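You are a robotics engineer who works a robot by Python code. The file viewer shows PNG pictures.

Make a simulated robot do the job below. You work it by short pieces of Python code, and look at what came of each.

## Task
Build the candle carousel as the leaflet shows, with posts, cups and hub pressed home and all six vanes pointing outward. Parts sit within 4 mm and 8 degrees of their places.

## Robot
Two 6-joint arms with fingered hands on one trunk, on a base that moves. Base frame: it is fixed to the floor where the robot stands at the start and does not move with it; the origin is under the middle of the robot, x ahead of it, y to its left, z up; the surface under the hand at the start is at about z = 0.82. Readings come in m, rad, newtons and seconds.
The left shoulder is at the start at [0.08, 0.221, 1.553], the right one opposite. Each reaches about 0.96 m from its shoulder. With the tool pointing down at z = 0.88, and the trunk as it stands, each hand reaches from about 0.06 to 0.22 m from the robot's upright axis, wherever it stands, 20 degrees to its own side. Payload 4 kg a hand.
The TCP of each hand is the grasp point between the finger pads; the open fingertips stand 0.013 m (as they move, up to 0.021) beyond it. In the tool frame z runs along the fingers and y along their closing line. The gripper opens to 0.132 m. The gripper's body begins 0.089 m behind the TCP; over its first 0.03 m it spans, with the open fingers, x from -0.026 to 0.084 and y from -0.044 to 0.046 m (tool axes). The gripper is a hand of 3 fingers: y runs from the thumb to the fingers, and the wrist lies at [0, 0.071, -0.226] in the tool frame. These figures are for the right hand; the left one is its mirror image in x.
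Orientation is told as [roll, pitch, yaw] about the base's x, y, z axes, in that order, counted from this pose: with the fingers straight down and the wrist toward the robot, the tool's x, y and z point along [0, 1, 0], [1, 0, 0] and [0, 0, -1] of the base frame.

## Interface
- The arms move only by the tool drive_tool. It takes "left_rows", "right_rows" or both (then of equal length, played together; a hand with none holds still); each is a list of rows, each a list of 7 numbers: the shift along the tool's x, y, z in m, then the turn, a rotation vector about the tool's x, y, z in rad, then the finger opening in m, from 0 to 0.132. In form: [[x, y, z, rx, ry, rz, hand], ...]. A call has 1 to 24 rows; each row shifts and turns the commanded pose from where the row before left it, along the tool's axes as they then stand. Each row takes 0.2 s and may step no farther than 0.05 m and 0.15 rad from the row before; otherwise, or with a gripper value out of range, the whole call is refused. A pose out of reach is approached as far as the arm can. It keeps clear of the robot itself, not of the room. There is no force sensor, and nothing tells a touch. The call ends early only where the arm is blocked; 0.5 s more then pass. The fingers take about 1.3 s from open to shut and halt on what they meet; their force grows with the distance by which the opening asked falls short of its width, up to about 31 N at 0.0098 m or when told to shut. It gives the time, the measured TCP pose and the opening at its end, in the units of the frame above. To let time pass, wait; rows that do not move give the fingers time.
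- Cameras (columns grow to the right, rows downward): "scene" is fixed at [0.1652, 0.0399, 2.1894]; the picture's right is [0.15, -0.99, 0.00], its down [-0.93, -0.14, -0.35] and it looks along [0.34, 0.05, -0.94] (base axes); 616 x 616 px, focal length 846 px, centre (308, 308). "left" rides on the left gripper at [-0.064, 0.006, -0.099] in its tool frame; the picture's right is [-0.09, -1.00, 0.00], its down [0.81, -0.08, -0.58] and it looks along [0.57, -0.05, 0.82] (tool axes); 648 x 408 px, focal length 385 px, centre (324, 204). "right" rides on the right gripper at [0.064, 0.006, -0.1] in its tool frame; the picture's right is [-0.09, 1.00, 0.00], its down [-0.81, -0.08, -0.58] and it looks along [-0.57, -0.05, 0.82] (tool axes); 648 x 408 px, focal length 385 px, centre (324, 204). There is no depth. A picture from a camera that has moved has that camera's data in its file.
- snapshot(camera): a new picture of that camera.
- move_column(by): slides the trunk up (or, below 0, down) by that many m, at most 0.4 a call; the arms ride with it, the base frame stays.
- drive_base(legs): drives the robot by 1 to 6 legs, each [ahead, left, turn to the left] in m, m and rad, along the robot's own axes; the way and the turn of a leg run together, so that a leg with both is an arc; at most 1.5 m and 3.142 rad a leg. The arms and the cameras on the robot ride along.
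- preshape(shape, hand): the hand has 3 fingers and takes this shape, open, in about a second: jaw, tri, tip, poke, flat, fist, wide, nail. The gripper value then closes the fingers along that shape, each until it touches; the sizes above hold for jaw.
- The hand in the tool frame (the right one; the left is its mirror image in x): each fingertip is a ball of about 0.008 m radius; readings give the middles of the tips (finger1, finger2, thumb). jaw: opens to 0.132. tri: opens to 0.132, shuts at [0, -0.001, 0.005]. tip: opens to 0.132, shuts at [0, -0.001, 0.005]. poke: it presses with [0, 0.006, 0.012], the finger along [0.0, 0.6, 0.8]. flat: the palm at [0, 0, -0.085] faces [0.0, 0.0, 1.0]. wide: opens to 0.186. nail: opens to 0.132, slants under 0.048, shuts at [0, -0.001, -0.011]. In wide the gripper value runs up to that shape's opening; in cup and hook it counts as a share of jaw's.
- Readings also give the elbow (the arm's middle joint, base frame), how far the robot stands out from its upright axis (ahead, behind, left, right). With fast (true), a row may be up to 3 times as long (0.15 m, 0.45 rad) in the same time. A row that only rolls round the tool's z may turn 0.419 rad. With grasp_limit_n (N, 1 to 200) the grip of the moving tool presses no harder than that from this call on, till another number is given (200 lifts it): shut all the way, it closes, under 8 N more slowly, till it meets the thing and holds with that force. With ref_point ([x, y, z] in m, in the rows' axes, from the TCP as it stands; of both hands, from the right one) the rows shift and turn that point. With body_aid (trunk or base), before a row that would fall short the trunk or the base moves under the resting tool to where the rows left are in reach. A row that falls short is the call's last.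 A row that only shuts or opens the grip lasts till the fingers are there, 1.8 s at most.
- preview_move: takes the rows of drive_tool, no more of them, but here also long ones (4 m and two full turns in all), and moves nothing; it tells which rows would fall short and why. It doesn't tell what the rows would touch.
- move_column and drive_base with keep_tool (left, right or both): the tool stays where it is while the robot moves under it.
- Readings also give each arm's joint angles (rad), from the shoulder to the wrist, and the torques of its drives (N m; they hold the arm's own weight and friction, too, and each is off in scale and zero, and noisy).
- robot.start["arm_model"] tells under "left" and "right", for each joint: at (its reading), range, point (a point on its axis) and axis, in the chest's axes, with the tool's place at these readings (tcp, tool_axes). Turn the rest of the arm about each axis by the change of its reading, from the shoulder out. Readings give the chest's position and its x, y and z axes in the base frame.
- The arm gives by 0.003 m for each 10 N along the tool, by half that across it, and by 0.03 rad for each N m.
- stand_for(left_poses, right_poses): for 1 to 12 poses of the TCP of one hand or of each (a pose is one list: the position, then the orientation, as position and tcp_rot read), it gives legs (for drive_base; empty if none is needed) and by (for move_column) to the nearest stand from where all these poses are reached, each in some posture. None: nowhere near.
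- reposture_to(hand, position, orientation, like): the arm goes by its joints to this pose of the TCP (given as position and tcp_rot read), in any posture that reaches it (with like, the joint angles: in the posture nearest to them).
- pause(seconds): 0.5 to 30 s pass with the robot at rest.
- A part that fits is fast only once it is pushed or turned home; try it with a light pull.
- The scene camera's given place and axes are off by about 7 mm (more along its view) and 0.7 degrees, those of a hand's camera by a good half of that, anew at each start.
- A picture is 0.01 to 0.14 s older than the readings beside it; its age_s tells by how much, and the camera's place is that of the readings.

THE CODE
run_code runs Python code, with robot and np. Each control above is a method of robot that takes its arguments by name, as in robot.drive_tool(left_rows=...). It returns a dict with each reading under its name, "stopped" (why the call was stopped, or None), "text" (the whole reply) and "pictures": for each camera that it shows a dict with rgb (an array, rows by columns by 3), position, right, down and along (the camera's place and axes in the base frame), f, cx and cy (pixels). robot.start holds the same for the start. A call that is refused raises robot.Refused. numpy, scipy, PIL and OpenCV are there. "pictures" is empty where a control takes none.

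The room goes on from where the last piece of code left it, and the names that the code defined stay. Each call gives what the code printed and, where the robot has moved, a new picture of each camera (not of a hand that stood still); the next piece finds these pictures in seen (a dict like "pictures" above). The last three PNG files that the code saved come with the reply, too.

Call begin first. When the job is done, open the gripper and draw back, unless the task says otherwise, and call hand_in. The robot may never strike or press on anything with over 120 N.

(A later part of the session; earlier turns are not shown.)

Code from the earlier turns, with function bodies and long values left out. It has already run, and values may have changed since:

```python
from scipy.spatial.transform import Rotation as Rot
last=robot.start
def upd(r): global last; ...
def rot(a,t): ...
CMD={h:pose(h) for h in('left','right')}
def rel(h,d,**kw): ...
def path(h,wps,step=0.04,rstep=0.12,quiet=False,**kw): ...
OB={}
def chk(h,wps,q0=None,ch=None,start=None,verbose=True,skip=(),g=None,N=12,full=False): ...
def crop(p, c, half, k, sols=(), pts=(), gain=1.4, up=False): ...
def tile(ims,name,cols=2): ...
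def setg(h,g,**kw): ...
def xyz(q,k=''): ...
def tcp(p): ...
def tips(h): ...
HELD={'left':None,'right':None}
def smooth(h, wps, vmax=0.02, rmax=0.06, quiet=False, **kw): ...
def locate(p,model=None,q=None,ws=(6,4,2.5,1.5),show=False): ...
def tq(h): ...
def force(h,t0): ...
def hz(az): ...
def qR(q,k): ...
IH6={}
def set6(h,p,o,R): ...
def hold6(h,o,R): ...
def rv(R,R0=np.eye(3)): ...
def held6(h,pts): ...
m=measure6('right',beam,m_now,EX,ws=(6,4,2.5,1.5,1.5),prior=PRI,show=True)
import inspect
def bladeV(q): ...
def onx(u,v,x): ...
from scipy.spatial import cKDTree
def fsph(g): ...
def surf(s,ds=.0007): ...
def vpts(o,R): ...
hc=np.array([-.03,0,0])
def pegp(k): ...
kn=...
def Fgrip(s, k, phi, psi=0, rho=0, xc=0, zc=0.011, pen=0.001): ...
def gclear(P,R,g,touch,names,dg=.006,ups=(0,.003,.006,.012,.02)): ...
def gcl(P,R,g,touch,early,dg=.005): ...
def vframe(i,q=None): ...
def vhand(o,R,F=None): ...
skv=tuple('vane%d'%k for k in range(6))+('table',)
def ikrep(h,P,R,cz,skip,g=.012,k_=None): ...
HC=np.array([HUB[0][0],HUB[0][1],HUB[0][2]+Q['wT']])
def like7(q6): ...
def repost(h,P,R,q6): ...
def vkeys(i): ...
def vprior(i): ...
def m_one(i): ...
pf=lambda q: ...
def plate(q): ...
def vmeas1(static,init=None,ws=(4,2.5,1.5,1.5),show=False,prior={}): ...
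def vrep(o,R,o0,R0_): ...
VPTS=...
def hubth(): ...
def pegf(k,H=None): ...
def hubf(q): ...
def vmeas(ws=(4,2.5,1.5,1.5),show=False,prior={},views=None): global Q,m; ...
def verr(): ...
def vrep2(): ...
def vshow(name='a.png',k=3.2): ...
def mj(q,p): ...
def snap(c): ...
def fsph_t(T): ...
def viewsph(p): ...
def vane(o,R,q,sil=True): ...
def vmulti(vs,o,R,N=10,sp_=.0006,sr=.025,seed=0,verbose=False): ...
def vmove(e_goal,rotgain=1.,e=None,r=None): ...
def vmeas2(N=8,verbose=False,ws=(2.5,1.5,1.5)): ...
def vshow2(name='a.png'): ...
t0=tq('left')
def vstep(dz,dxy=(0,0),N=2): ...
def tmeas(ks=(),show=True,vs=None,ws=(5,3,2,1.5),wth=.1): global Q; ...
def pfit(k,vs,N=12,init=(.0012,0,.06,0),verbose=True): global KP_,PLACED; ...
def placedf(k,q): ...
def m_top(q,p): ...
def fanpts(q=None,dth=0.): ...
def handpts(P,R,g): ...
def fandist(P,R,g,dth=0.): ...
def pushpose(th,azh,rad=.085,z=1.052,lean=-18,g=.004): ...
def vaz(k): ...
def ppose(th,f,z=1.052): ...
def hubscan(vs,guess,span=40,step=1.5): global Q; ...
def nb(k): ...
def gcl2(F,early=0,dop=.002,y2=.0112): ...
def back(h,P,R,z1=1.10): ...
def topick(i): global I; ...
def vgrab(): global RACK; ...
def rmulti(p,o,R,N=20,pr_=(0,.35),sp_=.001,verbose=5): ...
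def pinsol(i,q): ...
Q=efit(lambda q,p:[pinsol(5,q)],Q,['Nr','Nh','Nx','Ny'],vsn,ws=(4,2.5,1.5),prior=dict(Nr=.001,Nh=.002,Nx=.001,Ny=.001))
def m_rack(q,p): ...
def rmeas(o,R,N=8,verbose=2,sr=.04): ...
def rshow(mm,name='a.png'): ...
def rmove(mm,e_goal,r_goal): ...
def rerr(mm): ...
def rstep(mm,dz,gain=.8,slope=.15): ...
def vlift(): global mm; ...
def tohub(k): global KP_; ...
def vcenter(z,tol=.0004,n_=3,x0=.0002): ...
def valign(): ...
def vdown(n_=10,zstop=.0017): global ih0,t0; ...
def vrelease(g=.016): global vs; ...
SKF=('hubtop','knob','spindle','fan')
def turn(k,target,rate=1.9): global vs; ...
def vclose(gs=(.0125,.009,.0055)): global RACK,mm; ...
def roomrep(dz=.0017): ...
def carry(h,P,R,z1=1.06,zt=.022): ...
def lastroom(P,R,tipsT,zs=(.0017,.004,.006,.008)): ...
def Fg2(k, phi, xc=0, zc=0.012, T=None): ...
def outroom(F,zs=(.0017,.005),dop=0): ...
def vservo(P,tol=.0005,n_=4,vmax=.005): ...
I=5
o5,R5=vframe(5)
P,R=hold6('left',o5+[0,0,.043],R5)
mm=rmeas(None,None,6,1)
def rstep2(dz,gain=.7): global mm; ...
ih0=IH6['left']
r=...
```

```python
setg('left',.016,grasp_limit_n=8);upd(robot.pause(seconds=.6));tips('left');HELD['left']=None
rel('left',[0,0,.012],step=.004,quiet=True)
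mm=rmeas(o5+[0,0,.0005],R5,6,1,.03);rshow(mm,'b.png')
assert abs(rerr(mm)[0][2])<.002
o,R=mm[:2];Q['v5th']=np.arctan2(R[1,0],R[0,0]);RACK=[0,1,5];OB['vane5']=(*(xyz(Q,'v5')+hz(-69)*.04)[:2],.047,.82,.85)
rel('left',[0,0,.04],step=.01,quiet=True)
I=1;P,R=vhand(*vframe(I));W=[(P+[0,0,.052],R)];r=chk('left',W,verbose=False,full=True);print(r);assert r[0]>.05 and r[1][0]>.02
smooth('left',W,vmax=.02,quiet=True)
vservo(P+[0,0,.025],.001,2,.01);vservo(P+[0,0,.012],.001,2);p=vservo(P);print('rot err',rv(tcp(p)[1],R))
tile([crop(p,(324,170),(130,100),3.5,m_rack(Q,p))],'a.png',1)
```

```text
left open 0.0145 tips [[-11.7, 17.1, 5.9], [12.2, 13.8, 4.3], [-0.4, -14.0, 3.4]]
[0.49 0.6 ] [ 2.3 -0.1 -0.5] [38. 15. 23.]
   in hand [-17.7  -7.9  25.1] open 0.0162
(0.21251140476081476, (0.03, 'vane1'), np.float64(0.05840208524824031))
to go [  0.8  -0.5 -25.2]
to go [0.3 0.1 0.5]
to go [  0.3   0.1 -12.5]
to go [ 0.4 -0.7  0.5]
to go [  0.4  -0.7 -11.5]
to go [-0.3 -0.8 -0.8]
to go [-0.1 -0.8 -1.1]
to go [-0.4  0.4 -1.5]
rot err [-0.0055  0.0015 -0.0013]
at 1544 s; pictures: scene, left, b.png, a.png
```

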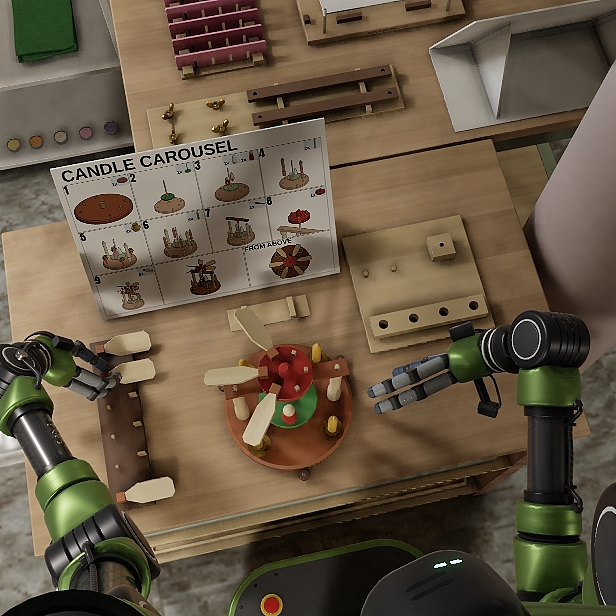

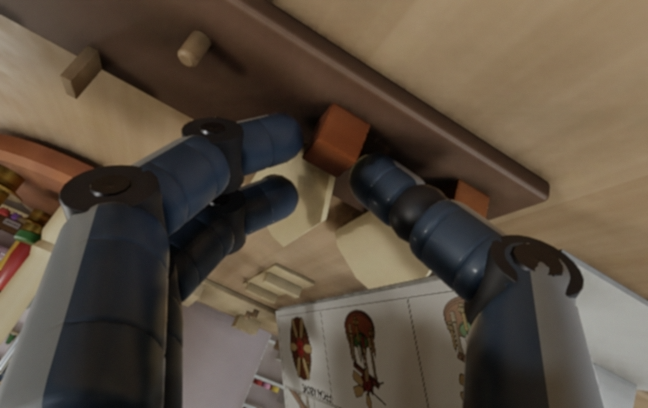

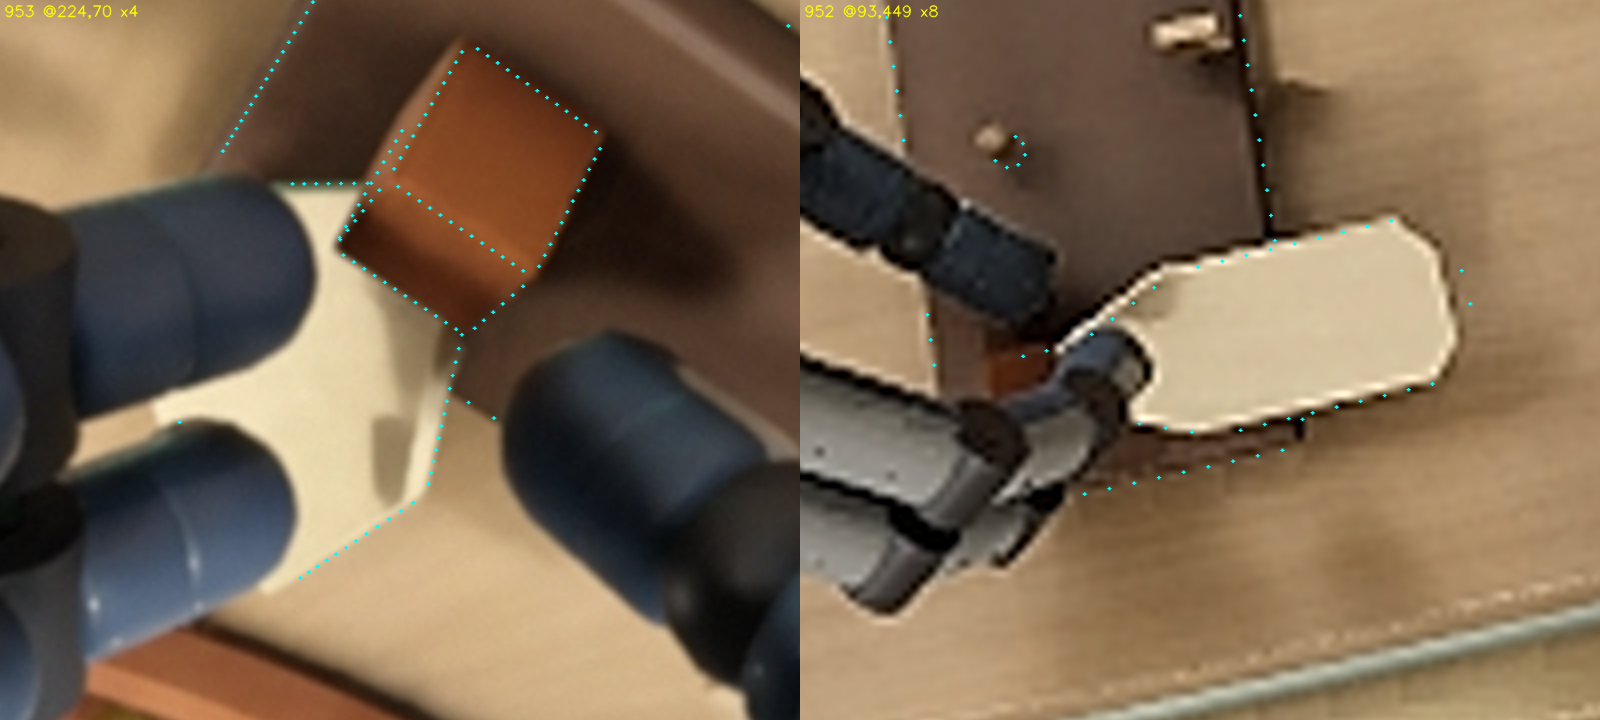

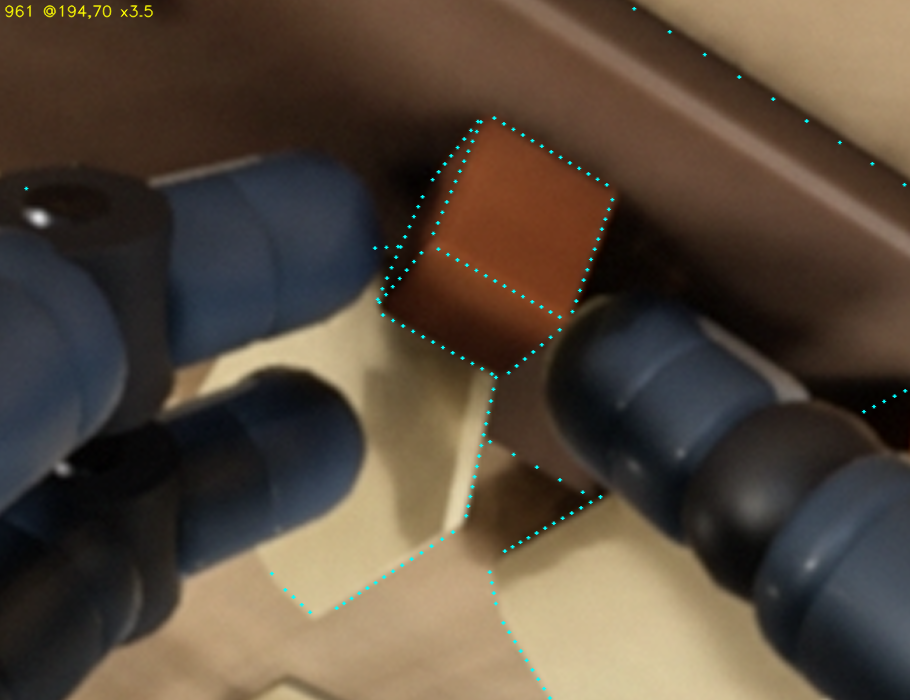

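```python
src=inspect.getsource(rmeas).replace(";locate(ps,m_rack,ws=(5,3,2,1.5))","");exec(src,globals())
rel('left',[0,0,-.0012],step=.002,quiet=True);p=vservo(P,.0007,2)
vclose();assert last['left_opening']>.0072
vlift()
```

```text
to go [-0.3 -0.1 -1. ]
left open 0.0136 tips [[-11.4, 13.2, 4.2], [11.5, 10.5, 4.7], [-1.0, -12.0, 1.8]]
left open 0.0096 tips [[-11.8, 13.0, 5.2], [11.6, 8.5, 3.9], [-0.5, -11.7, 3.5]]
left open 0.0103 tips [[-12.3, 11.4, 5.1], [12.2, 9.9, 3.2], [-0.5, -11.7, 3.5]]
[0.57 0.29] [ 0.  -0.4  0.5] [  7.  15. -10.]
   in hand [-12.3  -4.4  12.2] open 0.0103
[0.71 0.2 ] [-0.5 -0.4  2.1] [ 22.  67. -16.]
   in hand [-13.1  -4.9  12.1] open 0.0099
[0.69 0.24] [-1.7 -0.4  5.3] [ 59.  85. -26.]
   in hand [-13.3  -5.3  11.9] open 0.009
[0.67 0.27] [-2.  -0.8  9.7] [ 60.  98. -23.]
   in hand [-13.6  -4.8  11.2] open 0.0098
[0.64 0.69] [-2.9 -2.6 13.2] [-11. 109. -87.]
   in hand [-14.4  -3.8  10.8] open 0.0094
[0.69 0.64] [-3.6 -3.  21.7] [-28. 149. -80.]
   in hand [-14.8  -3.8  10.3] open 0.0088
left open 0.0088 tips [[-12.2, 12.8, 4.2], [12.2, 8.7, 3.5], [0.0, -12.4, 3.2]]
at 1552 s; pictures: scene, left, a.png
```

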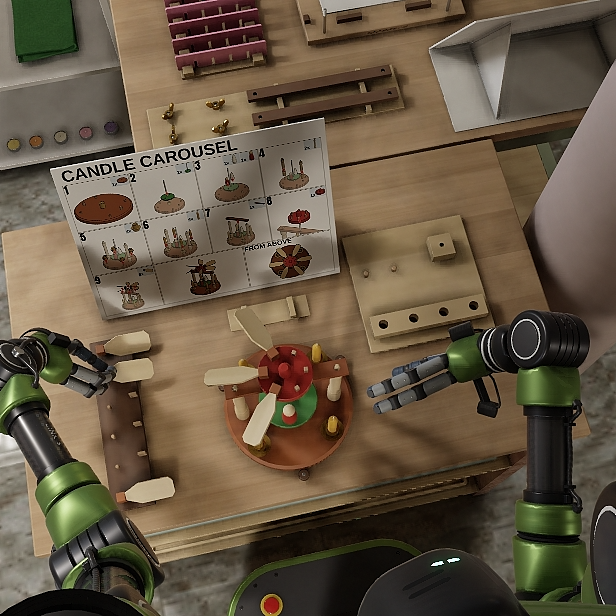

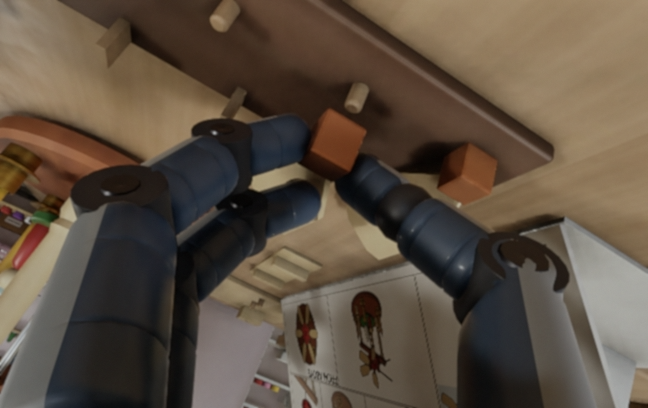

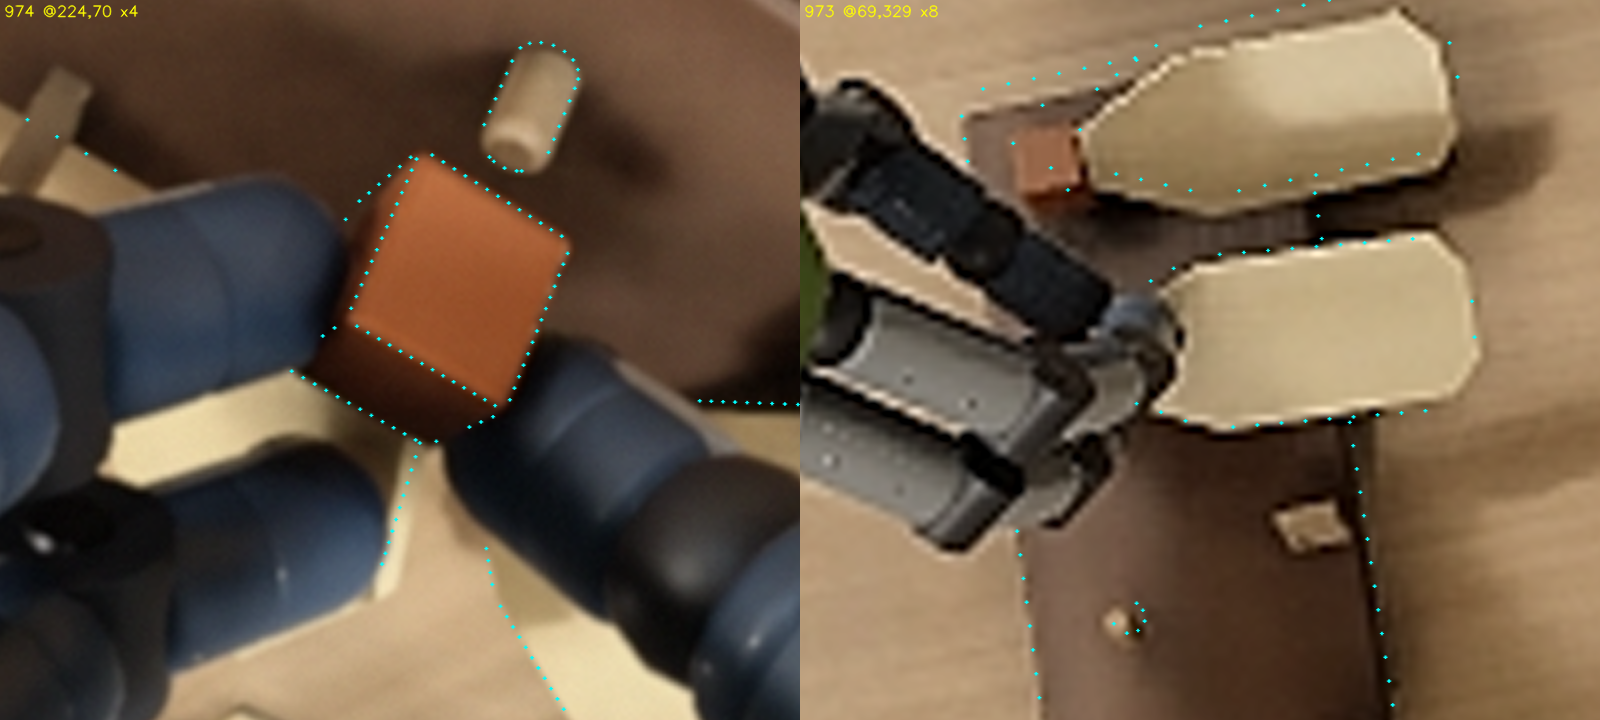

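```python
ov_,Rv0=xyz(Q,'v1'),qR(Q,'v1')
p=locate(snap('left'),m_rack,ws=(7,4,2.5));o,R=rmulti(p,ov_+Rv0@[-.0005,-.001,.0215],Rv0@rot([1,0,0],.05),24,(.05,.2),.0006)
set6('left',p,o,R);print(IH6['left'][0]);KP_=5;roomrep()
tile([crop(p,(310,180),(100,90),4,vane(o,R,Q,False))],'a.png',1)
```

```text
0.696 [-3.1 -2.6 21.4] [-17. 142. -54.] tip z 0.8381
0.688 [-3.3 -2.4 21.5] [-11. 148. -27.] tip z 0.8375
0.688 [-3.2 -2.4 21.4] [-13. 147. -28.] tip z 0.8376
0.688 [-3.3 -2.4 21.5] [-10. 149. -27.] tip z 0.8375
0.687 [-3.1 -2.4 21.4] [-11. 148. -27.] tip z 0.8374
[-0.0144 -0.0041  0.0108]
room mm: f1 1.1 f2 24.6 thumb 25.7 body 26.8
at 1552 s; pictures: a.png
```

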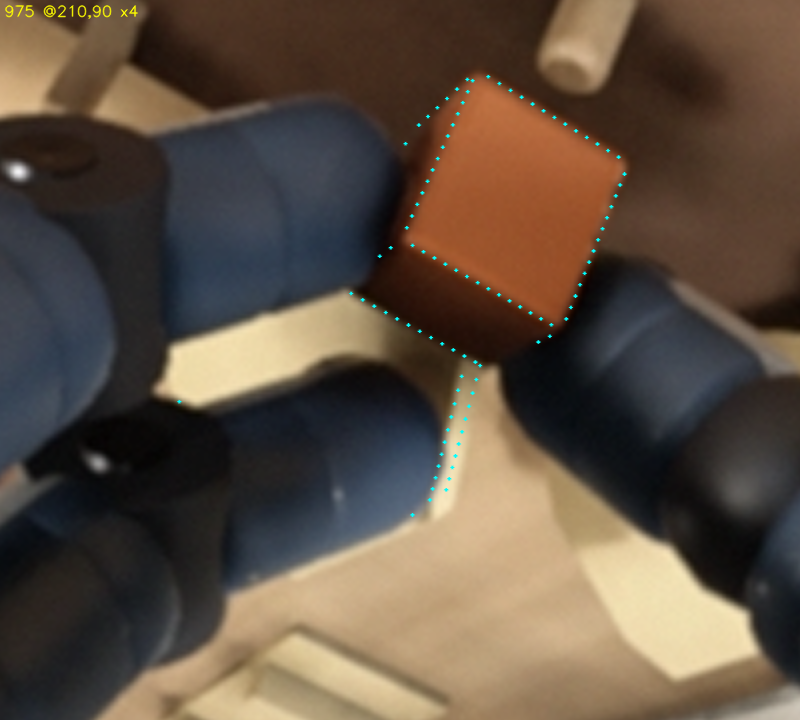

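```python
R=Rv0@Rot.from_rotvec([.02,.145,0]).as_matrix();set6('left',p,ov_+Rv0@[-.003,-.0021,.0214],R)
def tohub(k,N=12):
    global KP_
    KP_=k;OB.pop('vane%d'%I,None);held6('left',VPTS);og,Rg=pegf(k,hubf(Q));print('peg az',vaz(k))
    P,R=hold6('left',og+[0,0,.036],Rg);W=carry('left',P,R)
    r=chk('left',W[:-1],verbose=False,full=True,N=3);print(r);assert r[0]>.04 and r[1][0]>.015 and r[2]<.4
    path('left',W,step=.03,rstep=.07)
    vmeas2(N,True)
tohub(5);roomrep()
o,R,vs=m[:3]
tile([crop(vs[0],(320,150),(90,110),4,m[3](Q,vs[0])),crop(vs[1],o+R[:,0]*.025,(90,110),4,m[3](Q,vs[1]))],'a.png',2)
```

```text
peg az -136.16324116163133
(0.13483831281051661, (0.026, 'fan'), np.float64(0.2562812668575667))
left t 1560.6 P [0.4684 0.1    1.0858] err mm [-2.   0.6 -2. ] mrad [-5.  7.  0.] open 0.0073 q [-0.26  0.19  1.78 -2.45  1.83 -0.05] cz 1.5397
[0.642 0.562] [ 0.5  -2.45 33.98] [-6.  8. -4.]
[0.642 0.562] [ 0.5  -2.44 33.98] [-6.  8. -4.]
[0.642 0.56 ] [ 0.5  -2.44 33.98] [-6.  8. -4.]
[0.642 0.56 ] [ 0.51 -2.44 33.98] [-6.  8. -4.]
[0.642 0.56 ] [ 0.51 -2.44 33.97] [-6.  8. -4.]
[0.647 0.549] [ 0.57 -2.44 33.95] [-7.  8. -6.]
[0.562 0.501] [-0.06 -2.7  34.22] [  2.  14. -26.]
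[0.544 0.468] [-0.37 -2.62 34.35] [-10.  14.  32.]
[0.458 0.449] [ 0.53 -2.3  34.06] [ 55.  -7. -56.]
[0.47  0.409] [ 1.44 -2.04 33.74] [ 39. -13. -23.]
[0.617 0.255] [ 0.17 -2.49 33.84] [-8. 45. -5.]
[0.562 0.17 ] [ 2.09 -2.15 33.28] [  0. -49.  -1.]
vane-peg mm [ 0.23 -2.34 33.89] rot mrad [-8.  9.  1.] | hub [-0.7  1.2 -0.1] th -76.7 | in hand [-14.4  -4.5  10.8]
room mm: f1 0.8 f2 24.4 thumb 25.2 body 24.1
at 1561 s; pictures: scene, left, a.png
```

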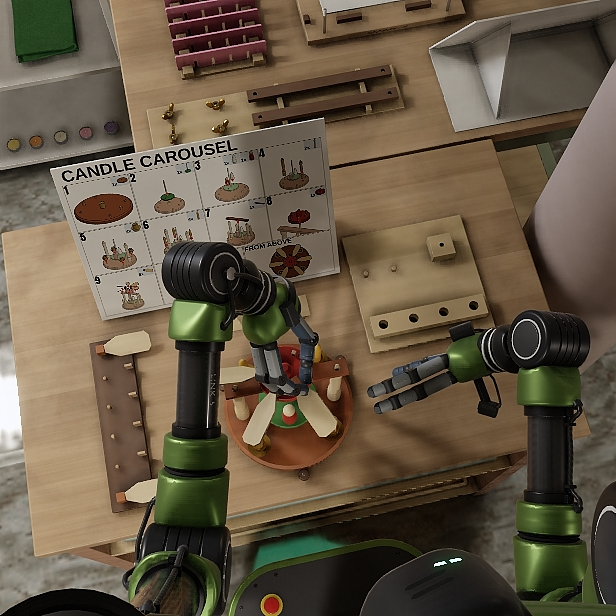

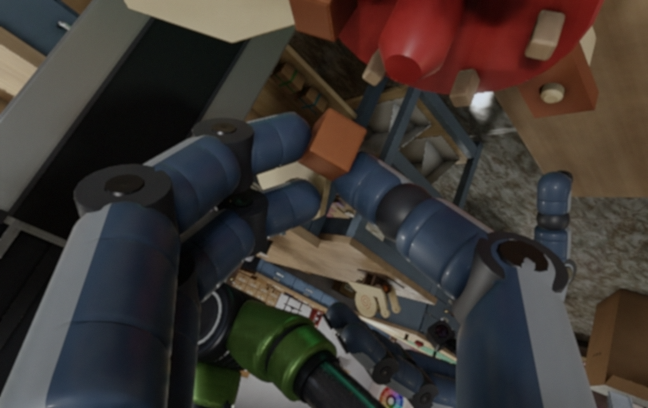

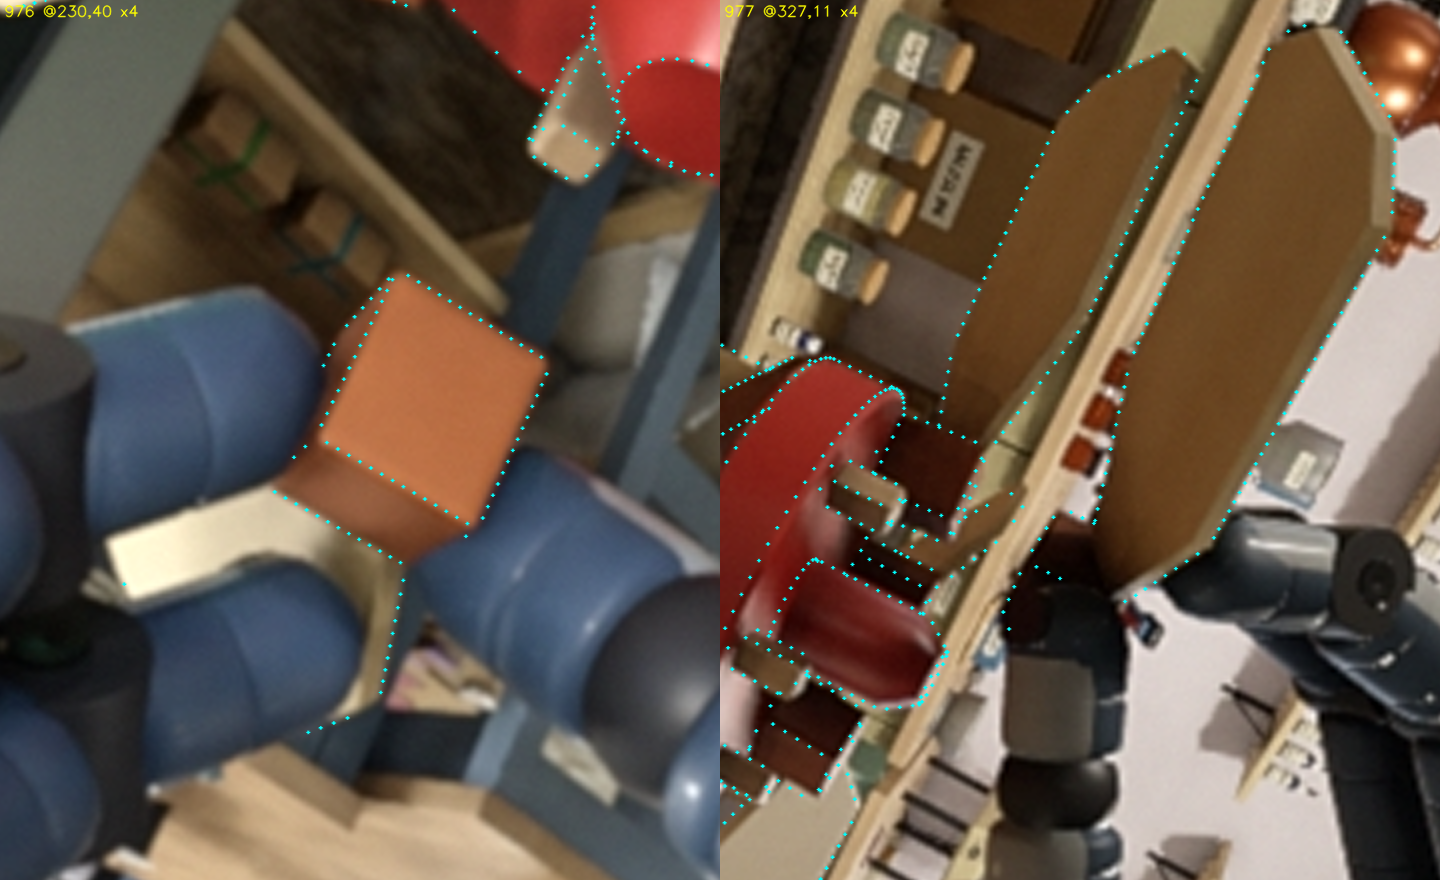

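```python
valign();e,r=verr();assert np.linalg.norm(e[:2]-[.0002,0])<.0008
vdown(11);vshow2()
```

```text
vane-peg mm [ 0.04  0.44 20.25] rot mrad [ 1. 10. -8.] | hub [-0.5  1.1 -0. ] th -76.4 | in hand [-13.9  -4.6  11.8]
vane-peg mm [-0.25 -1.22 14.8 ] rot mrad [ 8. 12. -4.] | hub [-0.5  1.1 -0.1] th -76.3 | in hand [-14.2  -4.6  11.2]
vane-peg mm [ 0.56 -0.22 14.06] rot mrad [11. 11. -5.] | hub [-0.5  1.1 -0.1] th -76.3 | in hand [-14.2  -4.7  11.2]
vane-peg mm [ 0.44 -0.48 14.15] rot mrad [ 9.  9. -4.] | hub [-0.4  1.2 -0.1] th -76.2 | in hand [-14.   -4.7  11.6]
vane-peg mm [ 0.63  0.36 14.63] rot mrad [ 8.  9. -3.] | hub [-0.4  1.  -0.1] th -76.2 | in hand [-14.1  -4.6  11.4]
vane-peg mm [ 0.37  0.56 12.79] rot mrad [ 9.  8. -6.] | hub [-0.4  1.  -0.1] th -76.2 | in hand [-14.   -4.6  11.4]
     slip mm [-0.02  0.03  0.04] mrad [ 1. -1. -2.] F [-0.4  0.1 -0.4]
vane-peg mm [-0.1  -0.05 11.08] rot mrad [ 6.  7. -8.] | hub [-0.4  1.2 -0.1] th -76.2 | in hand [-14.1  -4.7  11.4]
     slip mm [ 0.01  0.03 -0.02] mrad [-2. -2. -4.] F [-0.5  0.7 -0.2]
vane-peg mm [-0.03  0.24  9.42] rot mrad [14.  3. -2.] | hub [-0.3  1.2 -0. ] th -76.2 | in hand [-13.9  -4.7  11.6]
     slip mm [ 0.19  0.14 -0.11] mrad [ 5. -5.  2.] F [-0.3  0.  -0.8]
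vane-peg mm [-0.27  0.47  7.77] rot mrad [16.  3. -1.] | hub [-0.3  1.2 -0.1] th -76.3 | in hand [-14.   -4.8  11.6]
     slip mm [ 0.13  0.18 -0.12] mrad [ 8. -6.  2.] F [-0.3  0.2 -0.6]
vane-peg mm [0.   0.63 5.64] rot mrad [18. 10.  1.] | hub [-0.1  1.6 -0. ] th -76.2 | in hand [-13.9  -4.8  11.6]
     slip mm [ 0.18  0.24 -0.14] mrad [9. 2. 5.] F [-0.4 -0.  -0.3]
vane-peg mm [0.37 0.43 3.64] rot mrad [23. 29.  2.] | hub [-0.4  1.5 -0. ] th -76.2 | in hand [-14.   -5.   11.5]
     slip mm [ 0.02  0.34 -0.09] mrad [13. 21.  6.] F [ 0.3 -0.4  0.1]
vane-peg mm [0.15 0.73 2.49] rot mrad [25. 16. -5.] | hub [-0.5  1.6 -0. ] th -76.2 | in hand [-13.9  -4.9  11.4]
     slip mm [ 0.02  0.33 -0.03] mrad [14. 10.  0.] F [-0.6  0.2 -1.3]
vane-peg mm [0.25 0.87 2.15] rot mrad [37. 21. 10.] | hub [-0.6  1.5 -0. ] th -76.4 | in hand [-13.8  -4.4  11.2]
     slip mm [ 0.07 -0.14  0.39] mrad [21. 13. 11.] F [-2.1  1.1 -5.1]
stop
at 1570 s; pictures: scene, left, a.png
```

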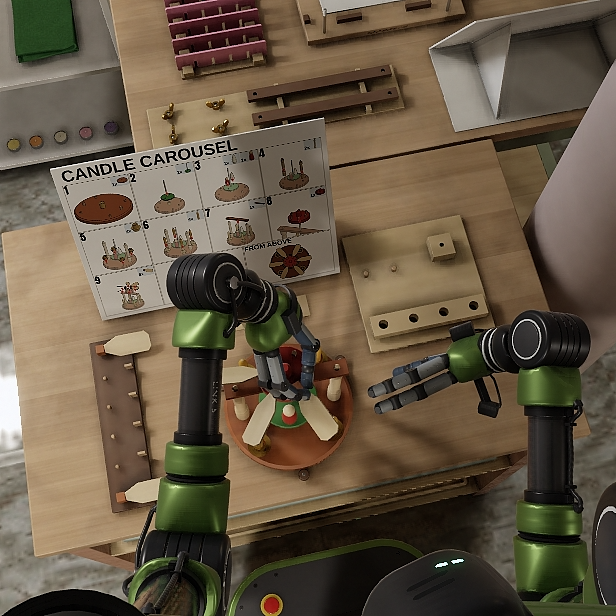

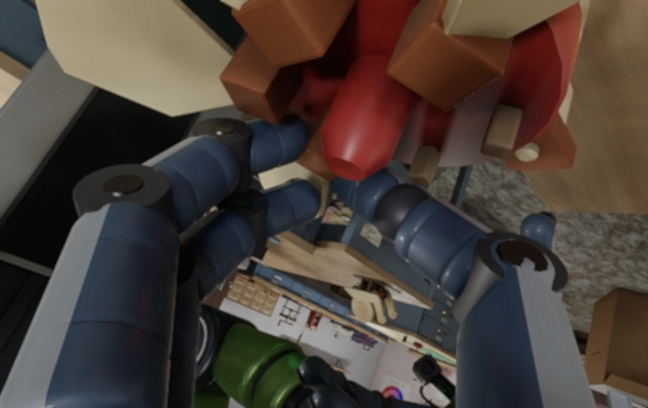

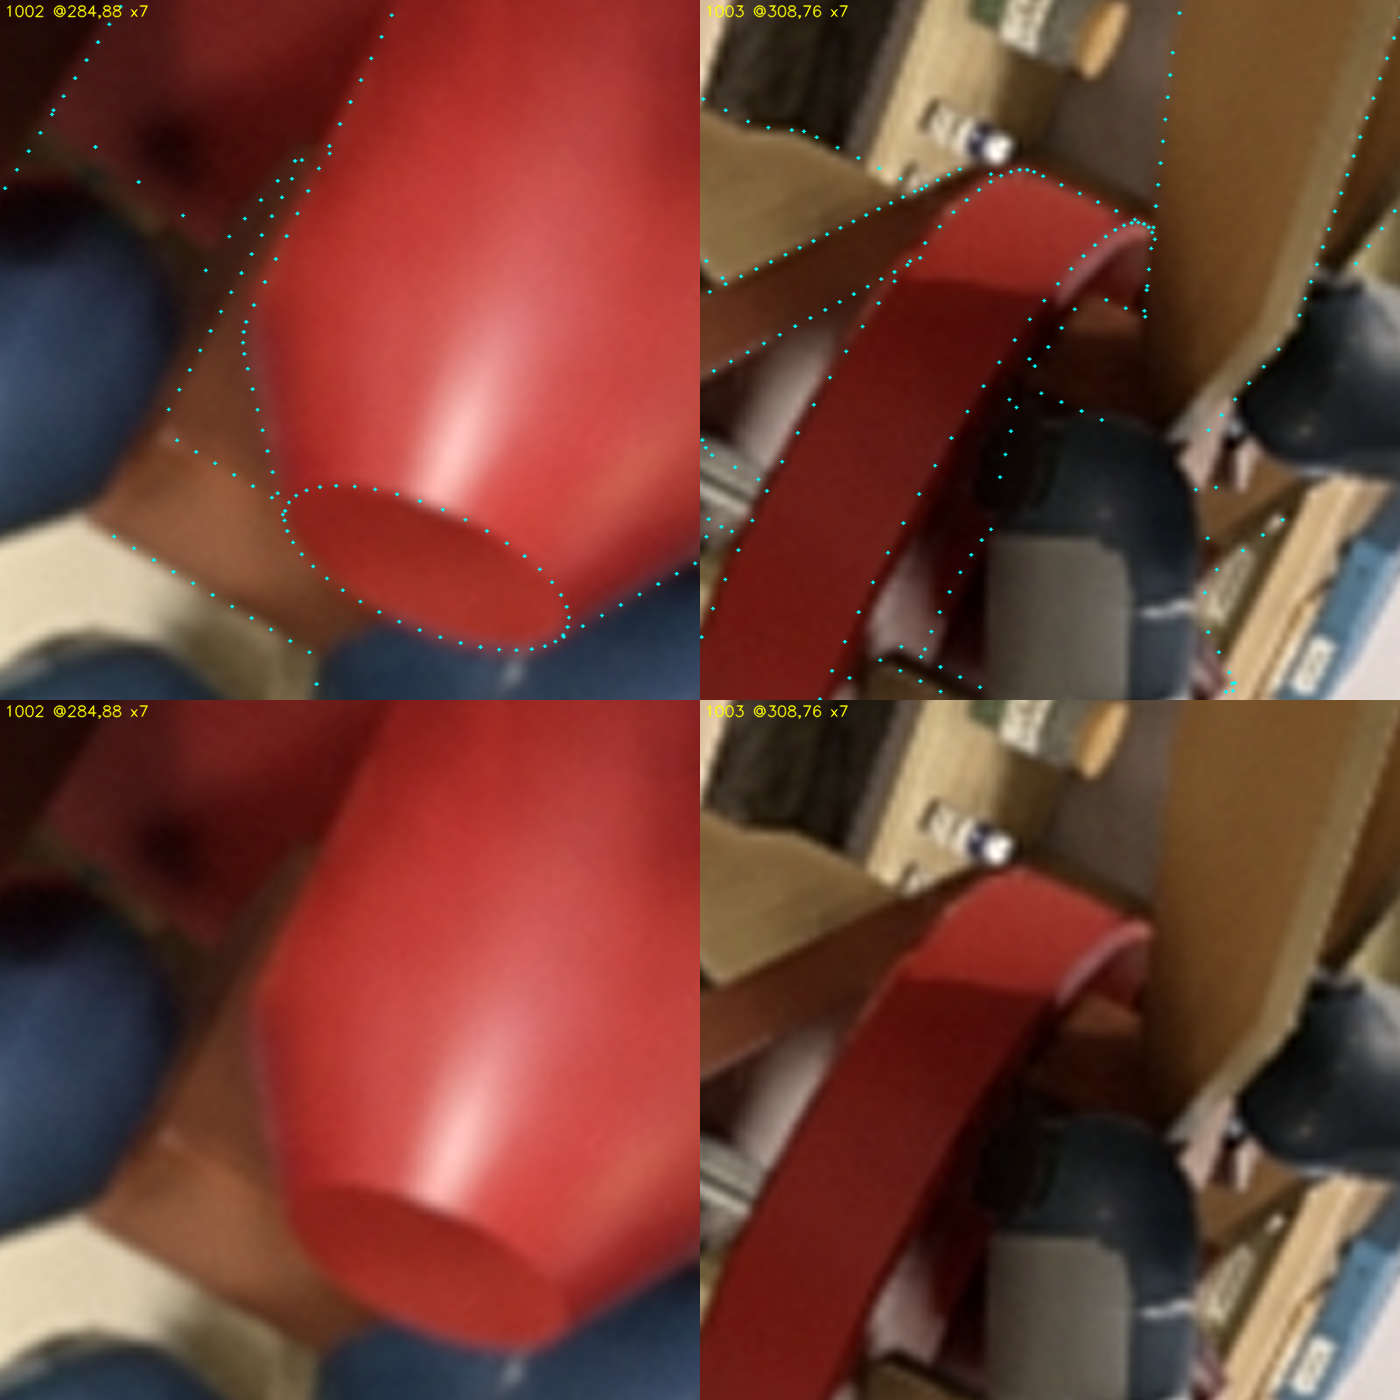

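```python
vrelease()
def pokepose(k,dz=0,lean=-28,rho=15,daz=0):
    o,R=placedf(k,Q);Rg=pegf(k,hubf(Q))[1];Rh=rot([0,0,1],np.radians(daz))@Rg@Fgrip(1,0,np.radians(lean),0,np.radians(rho))[1];b=fsph(.004)[0][0,:3]
    return o+R@[-.0015,0,Q['vH']]+[0,0,.008+dz]-Rh@b,Rh
P,R=pokepose(5);S=handpts(P,R,.004);d=cKDTree(np.vstack([fanpts(),HC+kn-hc])).query(S[:,:3])[0]-S[:,3];print(np.round(d[:8]*1e3,1),np.round(d[8:].min()*1e3,1),d[8:].argmin()+8,ikrep('left',P,R,1.54,SKF))
```

```text
left open 0.0147 tips [[-11.7, 15.9, 5.2], [11.5, 8.6, 3.0], [0.0, -13.6, 2.6]]
scan [[0.33, -82.38], [0.32, -78.38], [0.31, -79.38]]
vane 5 mm [-0.33  0.5   2.13] deg [2.5 4.5 0.1]
hub th -77.38881343791974
[-0.9  1.7  4.2  6.9 10.  13.4 15.4 15.1] 10.3 19 [([-0.21, 0.02, 1.93, 0.8, -1.53, 2.86], 0.14, (0.049, 'beam5')), ([-0.21, 0.02, 1.93, -2.34, 1.53, -0.28], 0.48, (0.049, 'beam5'))]
at 1574 s; pictures: scene, left, a.png
```

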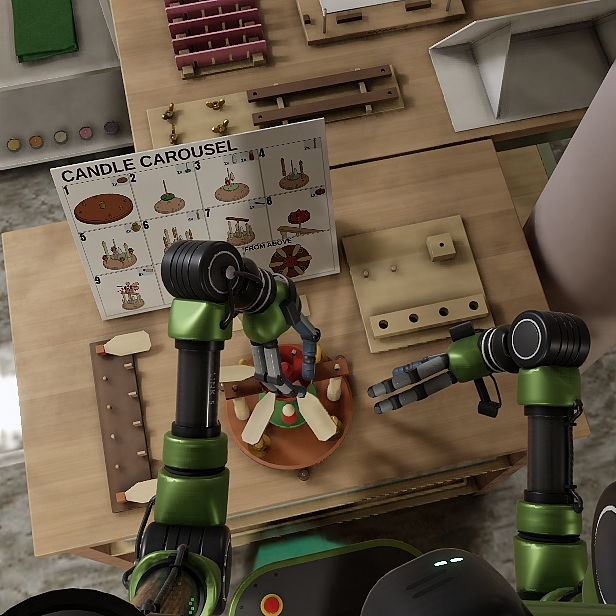

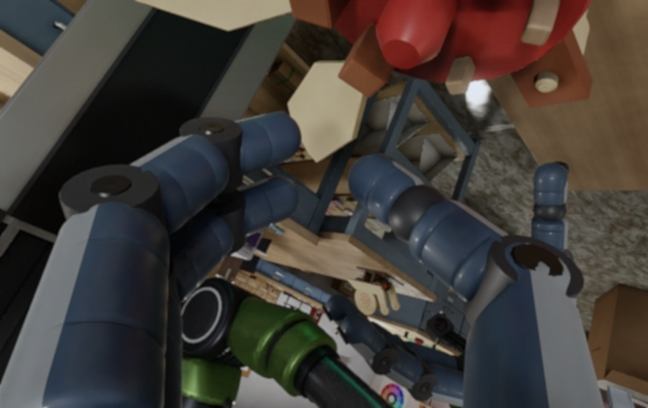

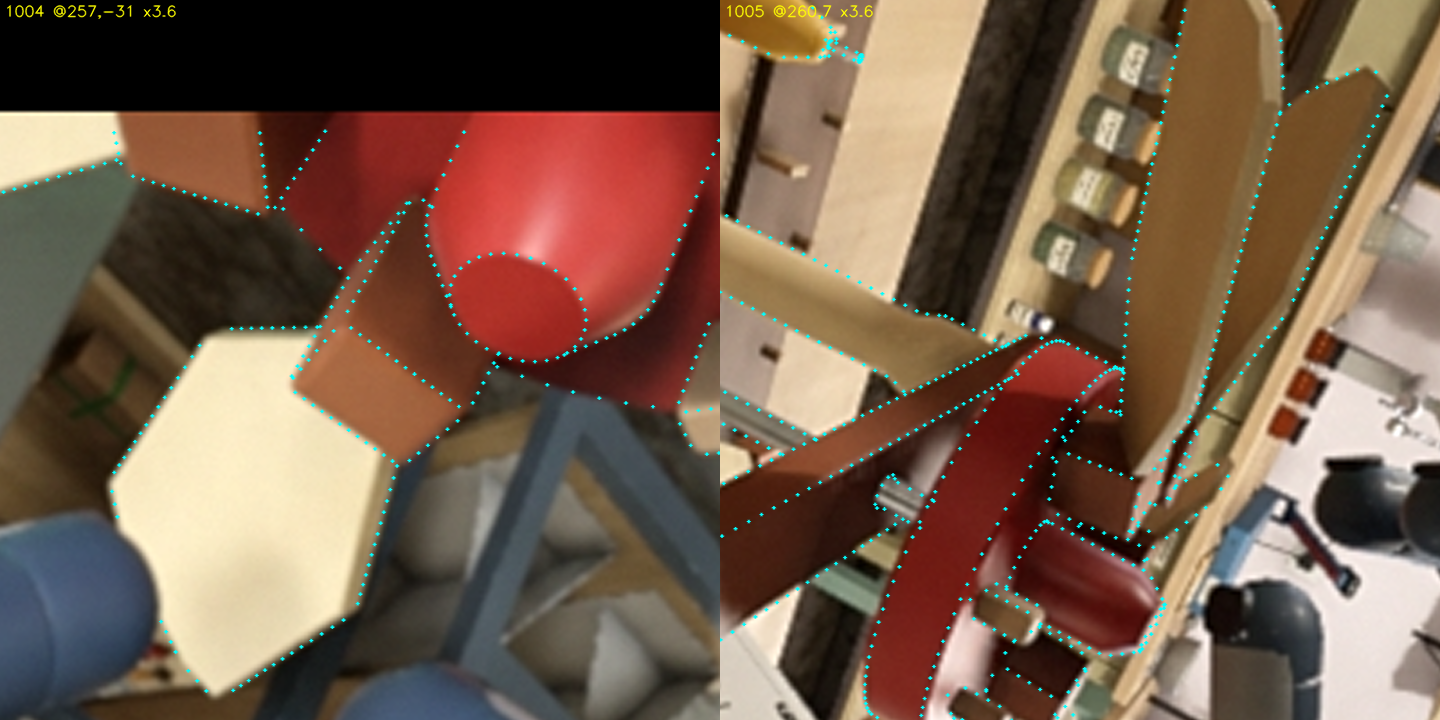

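```python
def pmeas(k,N=4,init=None):
    global vs
    dp=vs[-1]['dp'].copy();vs=[snap('left'),snap('right')];vs[1]['dp']=dp;tmeas(vs=vs,ws=(6,4,2.5,1.5),show=False,wth=.03)
    return pfit(k,vs,N,init=init or(Q['V%dz'%k],Q['V%drx'%k],Q['V%dry'%k],Q['V%drz'%k]),verbose=False)
def poke(k,Fmax=3.5,n_=7,**kw_):
    global t0
    setg('left',.004,grasp_limit_n=8)
    P,R=pokepose(k,.012,**kw_);off=CMD['left'][0]-tcp(vs[0])[0] if vs[0]['cam']=='left' else np.array([.0008,-.0015,0])
    r=chk('left',[(P+off,R)],verbose=False,full=True,skip=SKF);print(r);assert r[0]>.05 and r[1][0]>.012
    smooth('left',[(P+off,R)],vmax=.008,rmax=.05,quiet=True);pmeas(k,1)
    P,R=pokepose(k,.004,**kw_);d=P-tcp(vs[0])[0];print('to go',d*1e3);assert np.linalg.norm(d[:2])<.005
    rel('left',d,step=.003,quiet=True);t0=tq('left');tot=0
    for i in range(n_):
        rel('left',[0,0,-.0015],step=.002,quiet=True);tot+=.0015;pmeas(k,3);F=force('left',t0)
        print('    ball gap %.1f'%((tcp(vs[0])[0]-pokepose(k,0,**kw_)[0])[2]*1e3),'F',np.round(F,1))
        if F[2]<-Fmax: break
    tile([crop(p,pegf(k,hubf(Q))[0]+[0,0,.01],(70,70),5,m_top(Q,p)) for p in vs],'b.png')
    rel('left',[0,0,.008],step=.002,quiet=True);rel('left',[0,0,.022],step=.008,quiet=True);pmeas(k,8)
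poke(5)
```

```text
(0.20583062159581567, (0.06, 'beam4'), np.float64(0.027700621595815544))
vane 5 mm [-0.23  0.4   2.03] deg [2.5 4.3 0.4]
to go [ 0.8975  0.7169 -8.3672]
vane 5 mm [-0.26  0.27  2.13] deg [2.6 4.5 0.6]
    ball gap 3.6 F [-0.  -0.4  0.1]
vane 5 mm [-0.25  0.64  1.77] deg [3.2 3.2 1.6]
    ball gap 1.8 F [-0.3 -0.1 -0.1]
vane 5 mm [-0.74 -0.1   1.62] deg [1.3 2.2 2.1]
    ball gap 1.8 F [ 1.   0.  -2.5]
vane 5 mm [-0.54 -0.05  1.22] deg [0.2 2.6 0.9]
    ball gap 1.6 F [ 0.3  1.1 -7.3]
vane 5 mm [ 2.52 -0.43  1.7 ] deg [1.  3.7 0.3]
at 1584 s; pictures: scene, left, b.png
```

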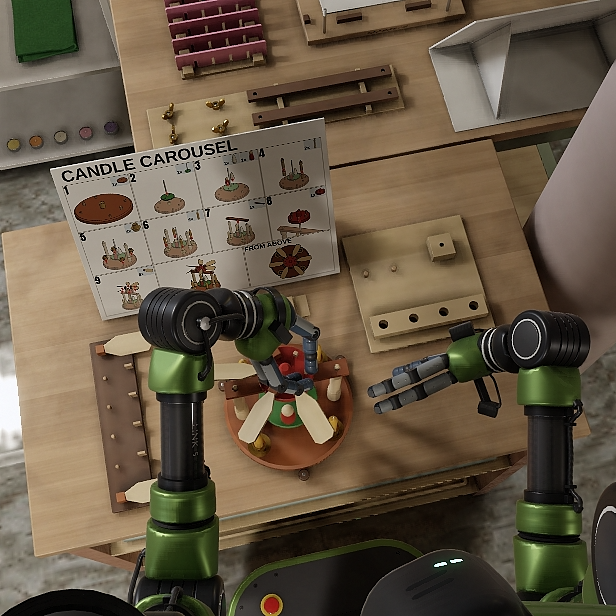

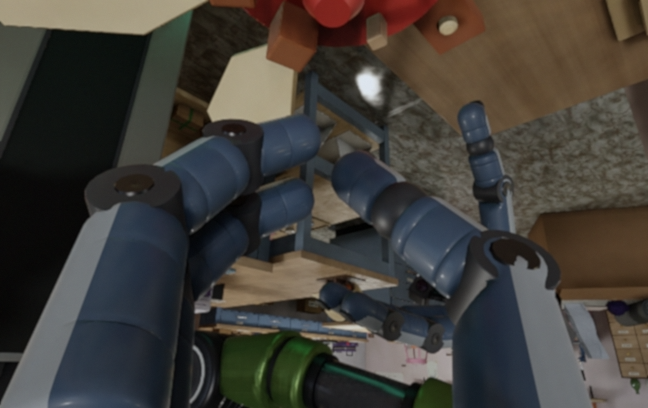

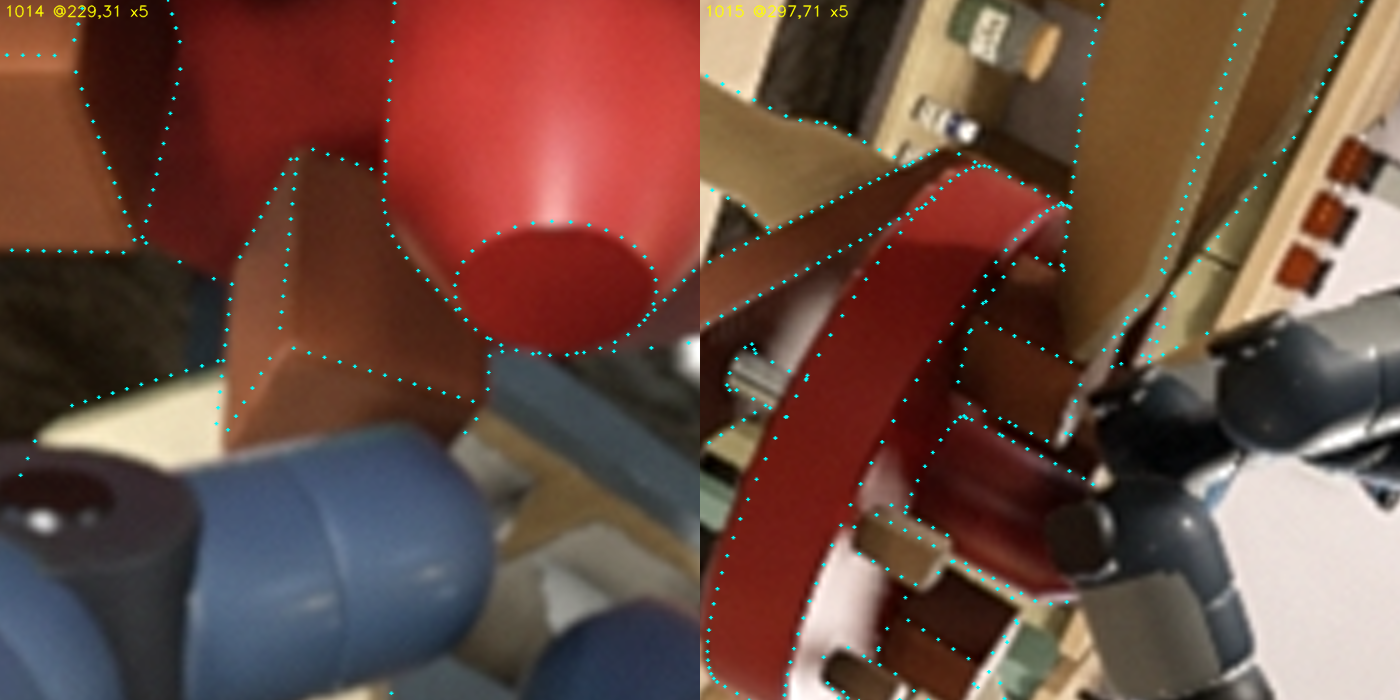

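```python
import inspect
for k in ['V5x','V5y']: Q[k]=0
print({k:round(float(v),4) for k,v in Q.items() if k[0] in 'Vwv'})
```

```text
{'wR': 0.0399, 'wT': 0.0118, 'wK': 0.0089, 'wKh': 0.0336, 'wKt': 0.0391, 'wKr': 0.0051, 'wP': 0.03, 'ww': 0.0028, 'wPh': 0.0237, 'wx': 0.4946, 'wy': 0.1253, 'wz': 1.0227, 'wth': -1.3542, 'wh': 0.0033, 'vb': 0.007, 'vH': 0.0152, 'vzc': 0.0109, 'vpi': 0.599, 'vt': 0.001, 'vw0': 0.0069, 'vw': 0.0179, 'vx1': 0.0302, 'vx2': 0.0785, 'vx3': 0.0846, 'vw3': 0.0101, 'v0x': 0.5421, 'v0y': 0.4515, 'v0z': 0.8266, 'v0th': -1.2099, 'v0a': 0.0062, 'v0b': 0.0054, 'v1x': 0.4948, 'v1y': 0.4336, 'v1z': 0.8268, 'v1th': -1.2079, 'v1a': 0.014, 'v1b': 0.0078, 'v2x': 0.4478, 'v2y': 0.4157, 'v2z': 0.8265, 'v2th': -1.2096, 'v2a': 0.0071, 'v2b': 0.008, 'v3x': 0.4008, 'v3y': 0.3977, 'v3z': 0.8263, 'v3th': -1.2094, 'v3a': 0.0035, 'v3b': 0.0083, 'v4x': 0.3533, 'v4y': 0.3794, 'v4z': 0.8263, 'v4th': -1.2246, 'v4a': 0.0069, 'v4b': 0.0081, 'v5x': 0.3065, 'v5y': 0.3617, 'v5z': 0.8262, 'v5th': -1.1862, 'v5a': 0.0, 'v5b': 0.0, 'wa': -0.004, 'wb': 0.0095, 'V2z': 0.0017, 'V2rx': 0.023, 'V2ry': 0.0724, 'V2rz': -0.0126, 'V2x': 0.0001, 'V2y': 0.0001, 'V3x': -0.0002, 'V3y': 0.0001, 'V3z': 0.0019, 'V3rx': 0.0294, 'V3ry': 0.0745, 'V3rz': -0.0028, 'V4x': -0.0003, 'V4y': 0.0001, 'V4z': 0.002, 'V4rx': 0.0269, 'V4ry': 0.0761, 'V4rz': -0.0003, 'V5x': 0.0, 'V5y': 0.0, 'V5z': 0.0017, 'V5rx': 0.0179, 'V5ry': 0.0638, 'V5rz': 0.0045}
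at 1584 s; pictures: none, as the robot has not moved
```

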